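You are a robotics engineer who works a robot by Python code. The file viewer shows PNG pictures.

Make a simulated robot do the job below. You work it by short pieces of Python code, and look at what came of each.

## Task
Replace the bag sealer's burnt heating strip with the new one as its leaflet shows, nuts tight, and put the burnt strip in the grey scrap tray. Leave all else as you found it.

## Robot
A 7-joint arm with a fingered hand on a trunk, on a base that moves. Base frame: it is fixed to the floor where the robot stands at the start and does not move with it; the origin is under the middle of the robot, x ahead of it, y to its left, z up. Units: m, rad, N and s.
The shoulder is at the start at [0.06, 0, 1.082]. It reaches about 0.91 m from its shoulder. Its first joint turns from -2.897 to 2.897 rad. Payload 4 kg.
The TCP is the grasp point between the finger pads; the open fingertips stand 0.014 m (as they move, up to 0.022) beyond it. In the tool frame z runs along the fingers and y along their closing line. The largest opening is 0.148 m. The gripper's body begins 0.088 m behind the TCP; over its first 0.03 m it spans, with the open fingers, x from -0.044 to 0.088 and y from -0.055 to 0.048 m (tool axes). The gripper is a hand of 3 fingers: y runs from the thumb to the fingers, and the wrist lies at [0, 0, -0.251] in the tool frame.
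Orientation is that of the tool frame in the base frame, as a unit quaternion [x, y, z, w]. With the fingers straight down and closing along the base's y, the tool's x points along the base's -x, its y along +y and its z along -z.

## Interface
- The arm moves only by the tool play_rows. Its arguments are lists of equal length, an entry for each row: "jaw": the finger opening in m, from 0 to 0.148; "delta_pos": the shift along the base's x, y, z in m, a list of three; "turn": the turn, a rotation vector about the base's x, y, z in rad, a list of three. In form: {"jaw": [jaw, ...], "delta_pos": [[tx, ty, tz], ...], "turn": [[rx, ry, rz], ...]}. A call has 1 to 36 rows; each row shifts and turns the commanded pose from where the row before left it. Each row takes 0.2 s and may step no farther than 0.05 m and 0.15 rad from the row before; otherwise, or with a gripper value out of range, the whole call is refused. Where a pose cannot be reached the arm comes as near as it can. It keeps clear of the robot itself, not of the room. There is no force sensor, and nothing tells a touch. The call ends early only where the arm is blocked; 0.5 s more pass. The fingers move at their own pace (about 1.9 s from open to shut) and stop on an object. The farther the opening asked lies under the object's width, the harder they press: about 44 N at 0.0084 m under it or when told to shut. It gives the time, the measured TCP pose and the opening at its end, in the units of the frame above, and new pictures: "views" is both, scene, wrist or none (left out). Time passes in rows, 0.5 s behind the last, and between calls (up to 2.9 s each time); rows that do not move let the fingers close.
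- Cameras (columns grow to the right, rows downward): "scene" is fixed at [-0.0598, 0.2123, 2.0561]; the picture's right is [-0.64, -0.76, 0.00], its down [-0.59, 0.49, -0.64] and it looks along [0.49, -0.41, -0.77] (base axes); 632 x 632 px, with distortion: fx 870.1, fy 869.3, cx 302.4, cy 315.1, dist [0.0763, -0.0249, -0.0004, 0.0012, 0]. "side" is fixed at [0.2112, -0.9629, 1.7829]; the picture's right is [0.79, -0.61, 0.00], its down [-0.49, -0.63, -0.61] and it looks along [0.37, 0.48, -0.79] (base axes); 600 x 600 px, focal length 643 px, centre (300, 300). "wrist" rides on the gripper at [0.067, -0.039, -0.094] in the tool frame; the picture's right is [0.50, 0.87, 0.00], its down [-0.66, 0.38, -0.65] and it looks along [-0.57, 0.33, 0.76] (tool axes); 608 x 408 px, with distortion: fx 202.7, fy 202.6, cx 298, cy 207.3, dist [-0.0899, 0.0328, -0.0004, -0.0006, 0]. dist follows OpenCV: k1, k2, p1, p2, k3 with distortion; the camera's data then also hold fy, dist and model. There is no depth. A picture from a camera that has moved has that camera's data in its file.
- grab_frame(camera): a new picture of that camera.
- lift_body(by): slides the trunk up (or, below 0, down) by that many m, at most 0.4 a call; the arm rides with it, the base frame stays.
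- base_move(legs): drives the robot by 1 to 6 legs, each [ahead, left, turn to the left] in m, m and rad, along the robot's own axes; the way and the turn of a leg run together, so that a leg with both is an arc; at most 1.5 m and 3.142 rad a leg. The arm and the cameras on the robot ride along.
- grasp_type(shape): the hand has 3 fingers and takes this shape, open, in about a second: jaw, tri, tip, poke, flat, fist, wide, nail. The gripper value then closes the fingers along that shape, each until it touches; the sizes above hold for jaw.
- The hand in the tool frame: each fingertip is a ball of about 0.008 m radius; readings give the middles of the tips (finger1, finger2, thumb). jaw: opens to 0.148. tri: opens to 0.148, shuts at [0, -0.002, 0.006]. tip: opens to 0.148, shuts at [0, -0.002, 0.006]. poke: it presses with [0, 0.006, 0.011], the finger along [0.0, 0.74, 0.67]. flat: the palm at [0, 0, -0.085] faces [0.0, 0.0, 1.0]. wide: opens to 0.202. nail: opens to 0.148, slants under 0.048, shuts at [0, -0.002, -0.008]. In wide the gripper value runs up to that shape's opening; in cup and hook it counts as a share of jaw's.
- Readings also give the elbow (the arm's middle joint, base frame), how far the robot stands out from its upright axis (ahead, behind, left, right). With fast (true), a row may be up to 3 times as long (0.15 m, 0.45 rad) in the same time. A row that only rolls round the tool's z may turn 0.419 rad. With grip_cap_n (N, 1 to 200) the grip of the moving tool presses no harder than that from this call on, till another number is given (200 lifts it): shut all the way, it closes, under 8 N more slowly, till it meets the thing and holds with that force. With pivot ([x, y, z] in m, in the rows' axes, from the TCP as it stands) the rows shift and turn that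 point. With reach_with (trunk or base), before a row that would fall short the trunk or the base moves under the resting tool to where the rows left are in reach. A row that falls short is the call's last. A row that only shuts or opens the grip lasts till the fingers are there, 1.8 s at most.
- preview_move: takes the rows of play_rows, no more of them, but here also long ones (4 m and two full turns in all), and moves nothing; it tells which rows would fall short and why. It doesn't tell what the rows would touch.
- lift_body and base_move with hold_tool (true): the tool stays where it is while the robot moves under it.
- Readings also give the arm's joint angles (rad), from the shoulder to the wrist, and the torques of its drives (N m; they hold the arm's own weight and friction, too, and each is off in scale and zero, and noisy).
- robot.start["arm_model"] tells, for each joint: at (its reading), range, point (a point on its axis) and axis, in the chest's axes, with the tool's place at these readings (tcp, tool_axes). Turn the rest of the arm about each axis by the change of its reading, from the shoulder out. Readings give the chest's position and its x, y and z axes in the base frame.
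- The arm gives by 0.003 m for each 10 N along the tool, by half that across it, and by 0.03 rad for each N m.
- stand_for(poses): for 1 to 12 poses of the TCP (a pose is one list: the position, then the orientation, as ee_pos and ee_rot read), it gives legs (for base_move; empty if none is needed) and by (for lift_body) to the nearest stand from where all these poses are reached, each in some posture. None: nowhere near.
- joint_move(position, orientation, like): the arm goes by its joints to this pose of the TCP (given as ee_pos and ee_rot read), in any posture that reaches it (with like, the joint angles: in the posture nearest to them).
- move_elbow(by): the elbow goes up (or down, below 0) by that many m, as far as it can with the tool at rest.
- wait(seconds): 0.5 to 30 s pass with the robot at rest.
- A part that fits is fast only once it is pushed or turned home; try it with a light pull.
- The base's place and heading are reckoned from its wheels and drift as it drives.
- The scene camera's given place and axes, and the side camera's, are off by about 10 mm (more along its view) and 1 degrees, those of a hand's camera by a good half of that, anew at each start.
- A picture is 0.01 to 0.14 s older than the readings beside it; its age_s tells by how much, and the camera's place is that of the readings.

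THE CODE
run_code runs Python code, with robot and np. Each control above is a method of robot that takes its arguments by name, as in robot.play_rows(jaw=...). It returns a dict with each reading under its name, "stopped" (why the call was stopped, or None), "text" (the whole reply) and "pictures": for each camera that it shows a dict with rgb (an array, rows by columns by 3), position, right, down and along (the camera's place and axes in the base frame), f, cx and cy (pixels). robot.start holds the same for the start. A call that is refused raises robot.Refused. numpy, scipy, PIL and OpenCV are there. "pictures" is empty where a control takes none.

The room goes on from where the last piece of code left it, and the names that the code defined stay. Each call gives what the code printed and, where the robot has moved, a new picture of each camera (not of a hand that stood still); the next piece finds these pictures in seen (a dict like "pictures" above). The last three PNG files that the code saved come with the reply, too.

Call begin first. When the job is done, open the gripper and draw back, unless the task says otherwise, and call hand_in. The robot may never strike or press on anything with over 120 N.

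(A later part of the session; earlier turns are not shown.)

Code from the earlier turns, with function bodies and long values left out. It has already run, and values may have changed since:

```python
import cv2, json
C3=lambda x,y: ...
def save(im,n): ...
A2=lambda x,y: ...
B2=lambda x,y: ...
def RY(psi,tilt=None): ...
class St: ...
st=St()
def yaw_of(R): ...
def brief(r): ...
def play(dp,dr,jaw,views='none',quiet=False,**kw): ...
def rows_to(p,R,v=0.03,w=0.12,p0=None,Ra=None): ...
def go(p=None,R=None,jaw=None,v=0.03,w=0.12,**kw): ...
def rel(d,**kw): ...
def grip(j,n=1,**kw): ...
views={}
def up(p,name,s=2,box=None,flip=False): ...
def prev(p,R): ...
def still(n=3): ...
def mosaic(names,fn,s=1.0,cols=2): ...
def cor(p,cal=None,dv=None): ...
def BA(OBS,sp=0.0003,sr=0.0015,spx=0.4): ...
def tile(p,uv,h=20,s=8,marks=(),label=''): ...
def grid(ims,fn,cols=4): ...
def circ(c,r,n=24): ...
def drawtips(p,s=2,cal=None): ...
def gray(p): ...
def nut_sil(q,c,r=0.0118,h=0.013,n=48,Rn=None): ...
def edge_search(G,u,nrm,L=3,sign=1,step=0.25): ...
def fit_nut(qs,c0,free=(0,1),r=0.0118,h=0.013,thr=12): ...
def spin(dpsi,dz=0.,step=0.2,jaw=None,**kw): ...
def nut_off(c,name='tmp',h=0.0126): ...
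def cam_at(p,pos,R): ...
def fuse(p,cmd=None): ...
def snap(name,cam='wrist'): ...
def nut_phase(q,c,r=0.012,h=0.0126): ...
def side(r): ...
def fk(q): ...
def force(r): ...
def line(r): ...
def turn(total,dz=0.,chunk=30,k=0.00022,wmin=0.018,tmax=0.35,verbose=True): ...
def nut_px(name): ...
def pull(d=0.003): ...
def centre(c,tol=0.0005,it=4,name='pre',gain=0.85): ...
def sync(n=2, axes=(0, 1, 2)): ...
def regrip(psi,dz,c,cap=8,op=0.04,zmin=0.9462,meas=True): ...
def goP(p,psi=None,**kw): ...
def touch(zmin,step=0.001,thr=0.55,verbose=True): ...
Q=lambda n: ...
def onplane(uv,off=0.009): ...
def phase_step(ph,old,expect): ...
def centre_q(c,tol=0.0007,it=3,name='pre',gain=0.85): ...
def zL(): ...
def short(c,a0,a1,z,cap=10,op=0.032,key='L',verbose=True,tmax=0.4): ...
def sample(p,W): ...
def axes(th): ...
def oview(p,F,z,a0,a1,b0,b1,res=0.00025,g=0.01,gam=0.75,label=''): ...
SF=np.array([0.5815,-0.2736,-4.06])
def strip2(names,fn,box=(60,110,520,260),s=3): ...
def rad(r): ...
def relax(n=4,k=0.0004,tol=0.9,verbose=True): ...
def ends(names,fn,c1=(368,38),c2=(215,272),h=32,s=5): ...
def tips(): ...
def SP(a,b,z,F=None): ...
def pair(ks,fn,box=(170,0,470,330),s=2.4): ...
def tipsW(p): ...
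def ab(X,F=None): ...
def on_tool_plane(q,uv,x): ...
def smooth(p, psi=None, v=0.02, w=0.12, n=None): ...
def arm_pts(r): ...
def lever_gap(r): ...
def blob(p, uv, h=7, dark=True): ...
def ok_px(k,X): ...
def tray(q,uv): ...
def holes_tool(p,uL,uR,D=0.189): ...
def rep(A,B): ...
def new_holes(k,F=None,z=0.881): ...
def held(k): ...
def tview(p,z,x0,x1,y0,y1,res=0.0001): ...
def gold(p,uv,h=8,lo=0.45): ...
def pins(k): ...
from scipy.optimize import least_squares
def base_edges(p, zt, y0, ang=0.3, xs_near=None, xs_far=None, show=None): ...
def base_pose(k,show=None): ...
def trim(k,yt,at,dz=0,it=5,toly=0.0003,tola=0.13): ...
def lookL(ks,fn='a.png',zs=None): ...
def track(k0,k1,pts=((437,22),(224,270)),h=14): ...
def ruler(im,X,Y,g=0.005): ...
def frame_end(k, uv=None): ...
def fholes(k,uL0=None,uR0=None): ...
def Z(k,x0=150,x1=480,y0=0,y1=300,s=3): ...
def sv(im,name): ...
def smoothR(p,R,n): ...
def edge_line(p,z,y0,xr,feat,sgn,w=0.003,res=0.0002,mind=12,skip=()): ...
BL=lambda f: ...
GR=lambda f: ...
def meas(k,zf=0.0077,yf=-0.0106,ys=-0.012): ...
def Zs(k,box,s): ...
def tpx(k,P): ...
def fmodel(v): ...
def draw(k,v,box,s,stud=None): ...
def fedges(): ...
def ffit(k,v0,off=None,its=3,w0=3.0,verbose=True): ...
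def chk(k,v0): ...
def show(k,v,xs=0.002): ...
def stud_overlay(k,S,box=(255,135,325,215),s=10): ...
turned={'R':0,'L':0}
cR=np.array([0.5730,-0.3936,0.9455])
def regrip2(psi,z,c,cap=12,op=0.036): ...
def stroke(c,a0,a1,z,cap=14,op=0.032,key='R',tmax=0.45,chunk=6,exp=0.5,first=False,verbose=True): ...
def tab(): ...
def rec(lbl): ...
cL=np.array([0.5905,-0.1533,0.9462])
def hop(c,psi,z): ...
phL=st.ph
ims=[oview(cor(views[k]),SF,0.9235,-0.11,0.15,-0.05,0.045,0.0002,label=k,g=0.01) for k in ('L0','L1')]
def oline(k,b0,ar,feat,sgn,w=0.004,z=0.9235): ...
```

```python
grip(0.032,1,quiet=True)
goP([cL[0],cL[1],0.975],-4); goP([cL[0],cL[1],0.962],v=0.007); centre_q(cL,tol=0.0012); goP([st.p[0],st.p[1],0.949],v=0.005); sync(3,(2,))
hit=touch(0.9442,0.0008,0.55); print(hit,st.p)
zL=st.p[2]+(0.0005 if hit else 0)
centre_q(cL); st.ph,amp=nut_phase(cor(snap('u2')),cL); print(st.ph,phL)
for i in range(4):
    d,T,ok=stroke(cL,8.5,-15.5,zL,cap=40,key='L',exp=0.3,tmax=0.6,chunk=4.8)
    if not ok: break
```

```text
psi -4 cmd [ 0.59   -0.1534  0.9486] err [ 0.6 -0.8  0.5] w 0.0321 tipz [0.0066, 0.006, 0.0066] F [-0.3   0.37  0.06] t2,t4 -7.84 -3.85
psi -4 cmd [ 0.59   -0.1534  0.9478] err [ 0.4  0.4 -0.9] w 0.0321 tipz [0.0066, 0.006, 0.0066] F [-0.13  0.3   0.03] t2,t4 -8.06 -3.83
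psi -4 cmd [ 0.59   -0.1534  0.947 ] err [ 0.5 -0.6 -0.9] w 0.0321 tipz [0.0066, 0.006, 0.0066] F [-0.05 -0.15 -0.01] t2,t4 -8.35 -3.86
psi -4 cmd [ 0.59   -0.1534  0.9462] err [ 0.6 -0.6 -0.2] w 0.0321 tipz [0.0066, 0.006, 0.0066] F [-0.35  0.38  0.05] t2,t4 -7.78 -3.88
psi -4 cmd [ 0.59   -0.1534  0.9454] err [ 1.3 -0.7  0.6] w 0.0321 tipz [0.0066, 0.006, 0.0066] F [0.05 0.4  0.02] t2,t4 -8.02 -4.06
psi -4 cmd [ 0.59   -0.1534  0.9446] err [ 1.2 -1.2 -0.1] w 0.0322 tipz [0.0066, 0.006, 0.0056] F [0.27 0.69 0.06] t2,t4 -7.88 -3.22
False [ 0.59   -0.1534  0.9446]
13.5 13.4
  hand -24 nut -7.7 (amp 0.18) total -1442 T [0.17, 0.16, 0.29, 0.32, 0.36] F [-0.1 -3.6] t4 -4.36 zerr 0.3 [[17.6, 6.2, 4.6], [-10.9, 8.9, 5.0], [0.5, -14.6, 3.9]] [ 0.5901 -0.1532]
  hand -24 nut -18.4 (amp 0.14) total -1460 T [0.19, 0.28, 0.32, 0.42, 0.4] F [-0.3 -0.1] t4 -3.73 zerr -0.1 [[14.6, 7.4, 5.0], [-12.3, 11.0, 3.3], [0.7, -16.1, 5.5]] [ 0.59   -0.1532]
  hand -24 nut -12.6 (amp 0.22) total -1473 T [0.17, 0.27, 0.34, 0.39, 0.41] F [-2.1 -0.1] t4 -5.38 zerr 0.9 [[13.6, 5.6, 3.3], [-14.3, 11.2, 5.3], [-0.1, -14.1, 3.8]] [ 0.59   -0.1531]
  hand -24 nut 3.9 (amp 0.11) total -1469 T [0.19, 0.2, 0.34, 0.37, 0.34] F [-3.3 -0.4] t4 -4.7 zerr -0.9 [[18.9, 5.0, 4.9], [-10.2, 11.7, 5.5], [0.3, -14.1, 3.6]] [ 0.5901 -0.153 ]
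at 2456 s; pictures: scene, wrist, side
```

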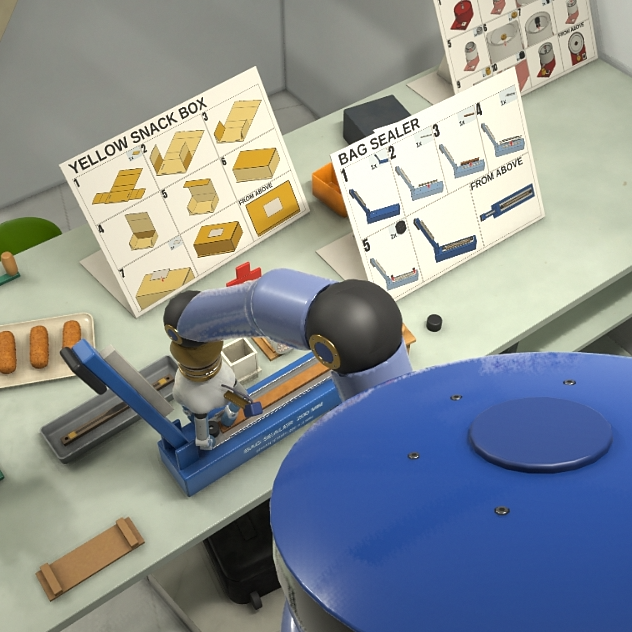

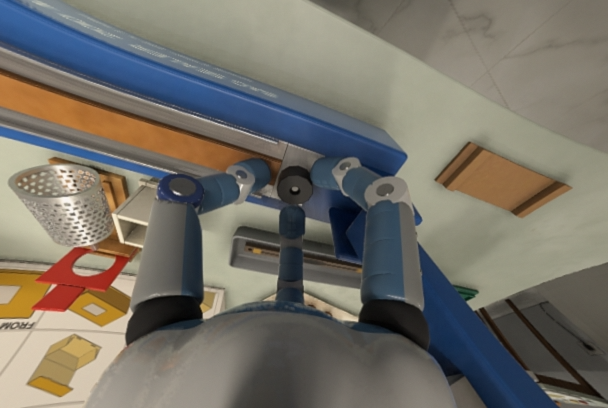

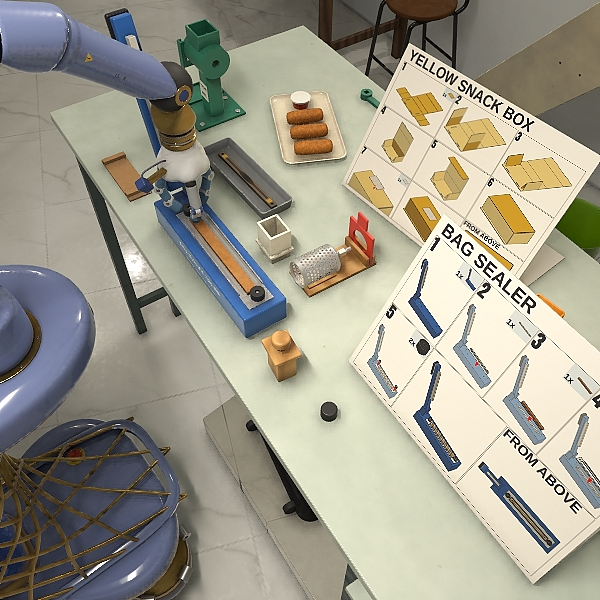

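```python
p=snap('u3'); x,m,n=fit_nut([cor(p)],cL,r=0.012,h=0.0126); print(x,m,n,p['ee_pos'],st.p,nut_phase(cor(p),x[:3]),st.ph)
goP([st.p[0],st.p[1],0.955],-4,v=0.006); goP([st.p[0],st.p[1],0.975],v=0.01)
goP([0.592,-0.21,0.985],-4)
goP([0.6005,-0.2735,0.9895],-30.15,jaw=0.07); sync(2); goP([0.6005,-0.2735,0.9895]); snap('z1')
ims=[oview(cor(views[k]),SF,z,-0.15,0.15,-0.05,0.05,0.00025,label=k) for k,z in (('f1',0.9235),('z1',0.9235))]
save(np.vstack(ims),'m1.png')
```

```text
[ 0.5901 -0.1539  0.9416  0.012   0.0126] 0.19042176730446844 46 [ 0.593  -0.1564  0.9439] [ 0.5935 -0.156   0.9442] (np.float64(7.6), np.float64(0.13)) 8.7
at 2462 s; pictures: scene, wrist, side, m1.png
```

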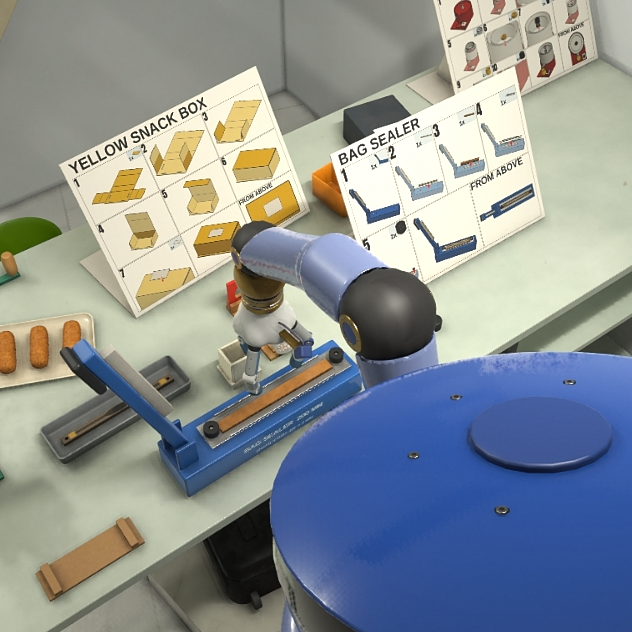

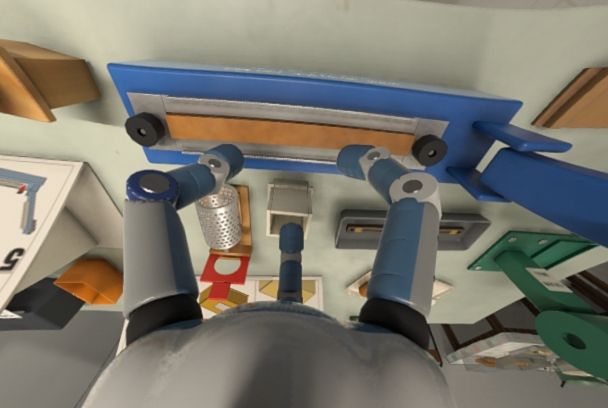

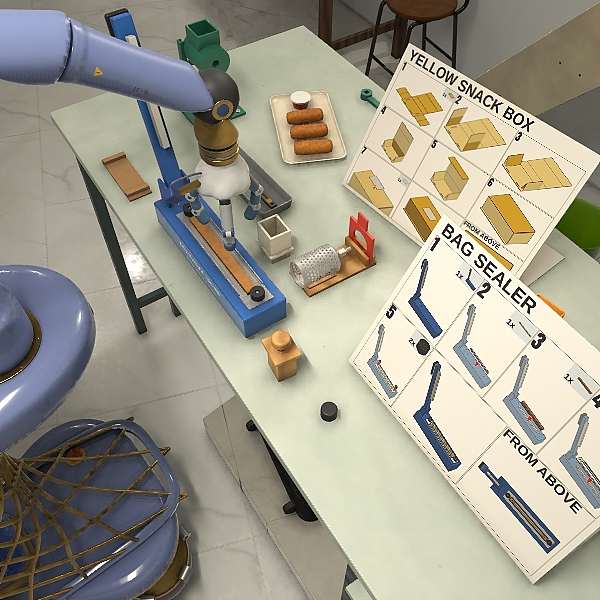

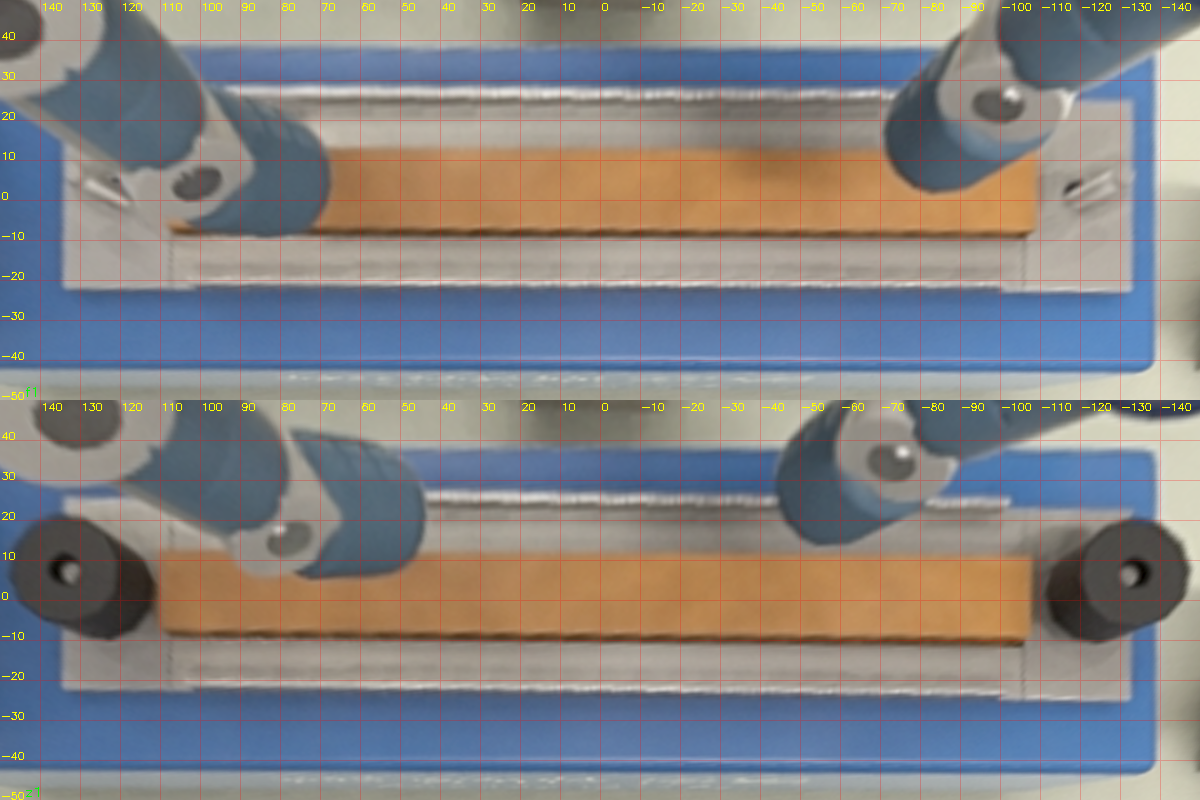

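```python
goP([0.58,-0.33,1.06],-30); grip(0.148,1,quiet=True,grip_cap_n=200); snap('z2')
goP([0.52,-0.58,1.12],-30,v=0.03); robot.wait(seconds=3)
snap('zs','scene'); snap('zd','side')
P0=robot.start['pictures']
print({k:(np.round(v['position'],3)) for k,v in P0.items()},np.round(views['zs']['position'],3),np.round(views['zd']['position'],3))
save(np.hstack([P0['side']['rgb'],views['zd']['rgb']]),'m1.png')
save(np.hstack([P0['scene']['rgb'],views['zs']['rgb']]),'m2.png')
save(Zs('zs',(20,320,400,520),3.5),'m3.png')
```

```text
{'scene': array([-0.06 ,  0.212,  2.056]), 'wrist': array([ 0.138, -0.298,  1.184]), 'side': array([ 0.211, -0.963,  1.783])} [-0.06   0.212  2.056] [ 0.211 -0.963  1.783]
at 2469 s; pictures: scene, wrist, side, m1.png, m2.png, m3.png
```

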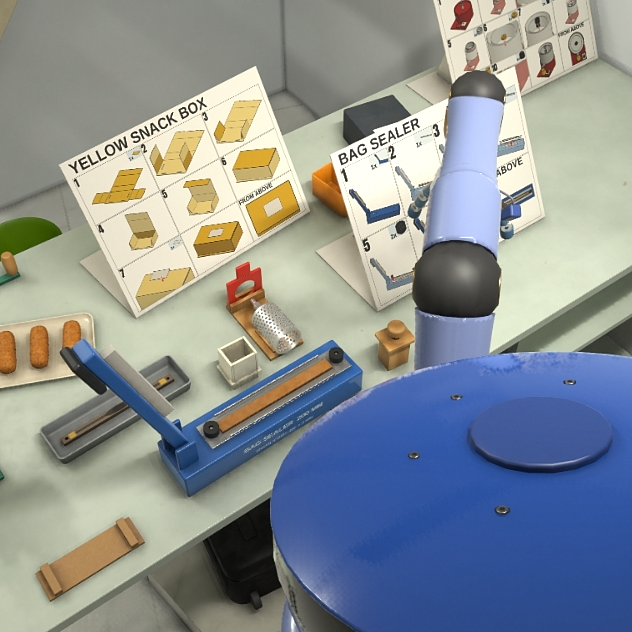

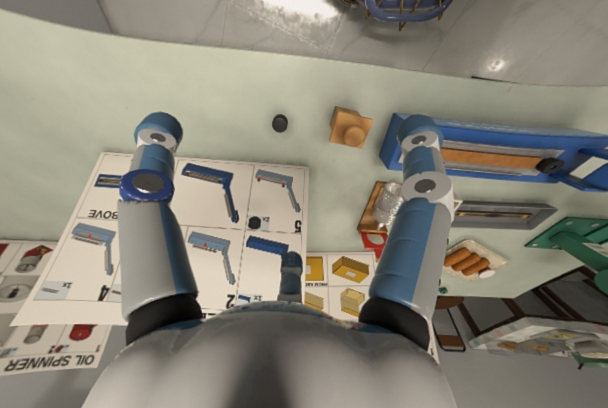

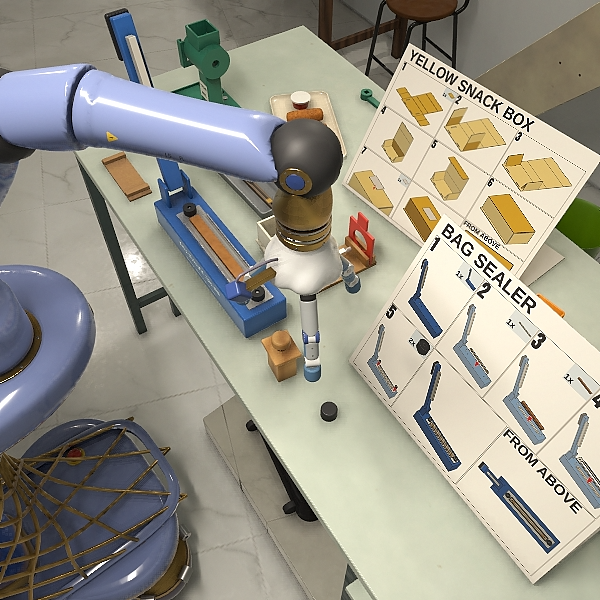

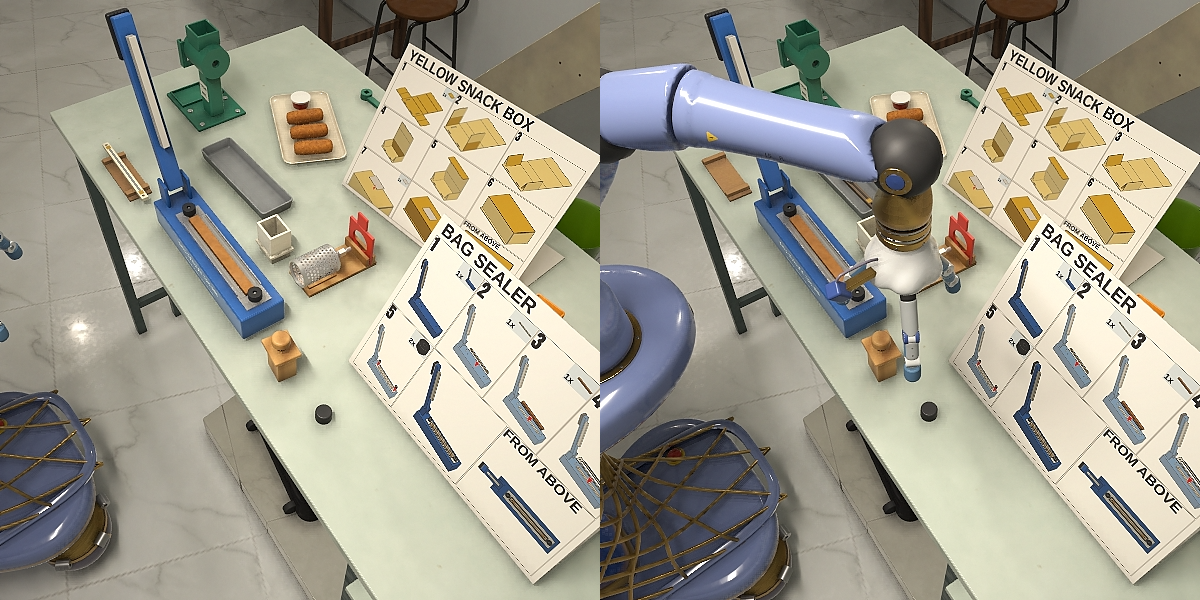

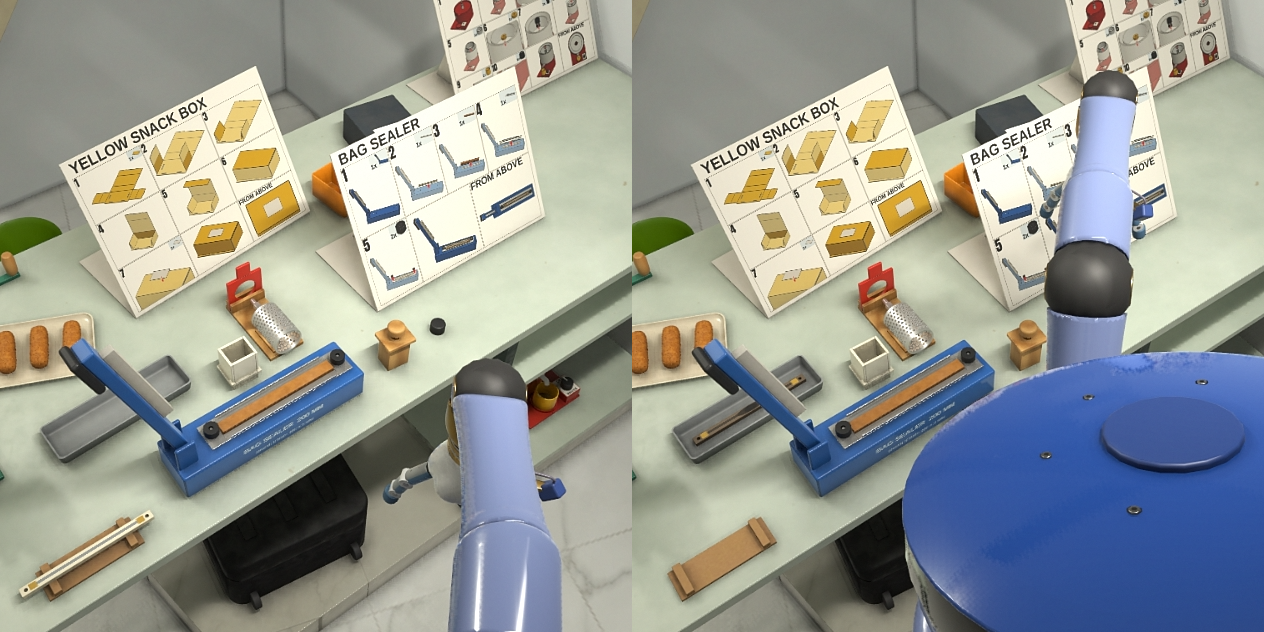

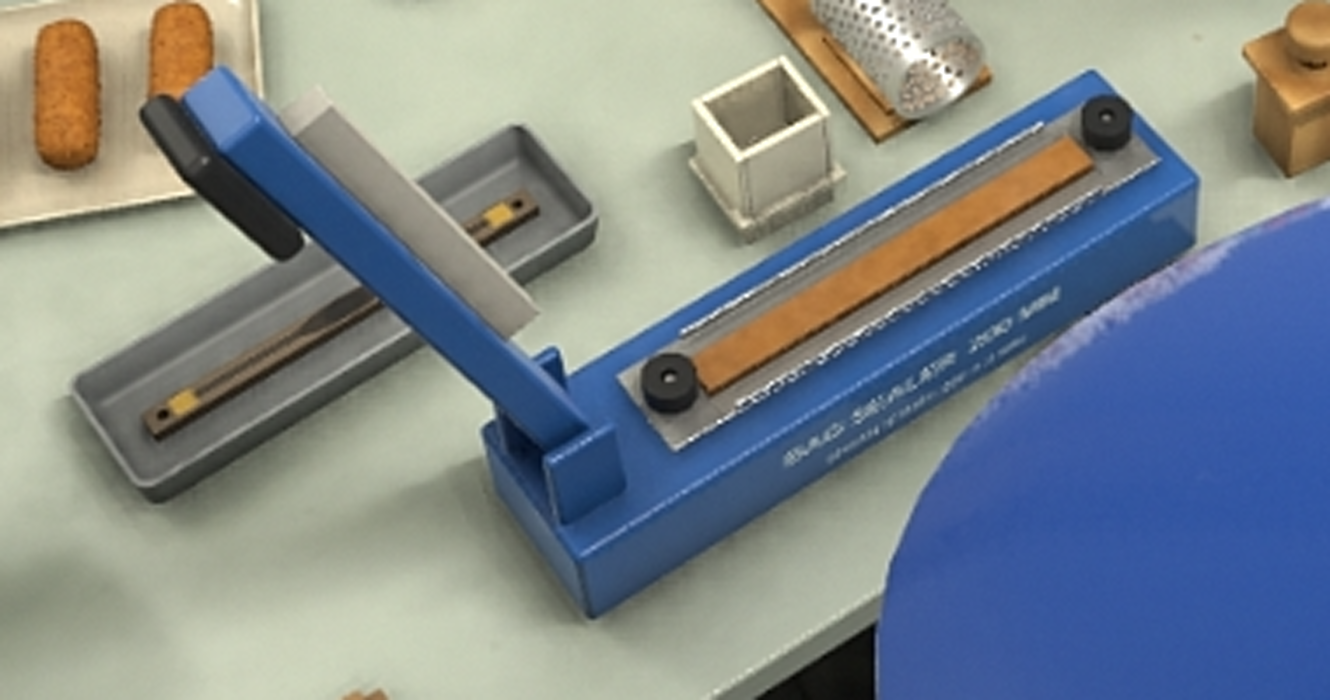

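Request:
hand_in()

```text
Handed in.
```

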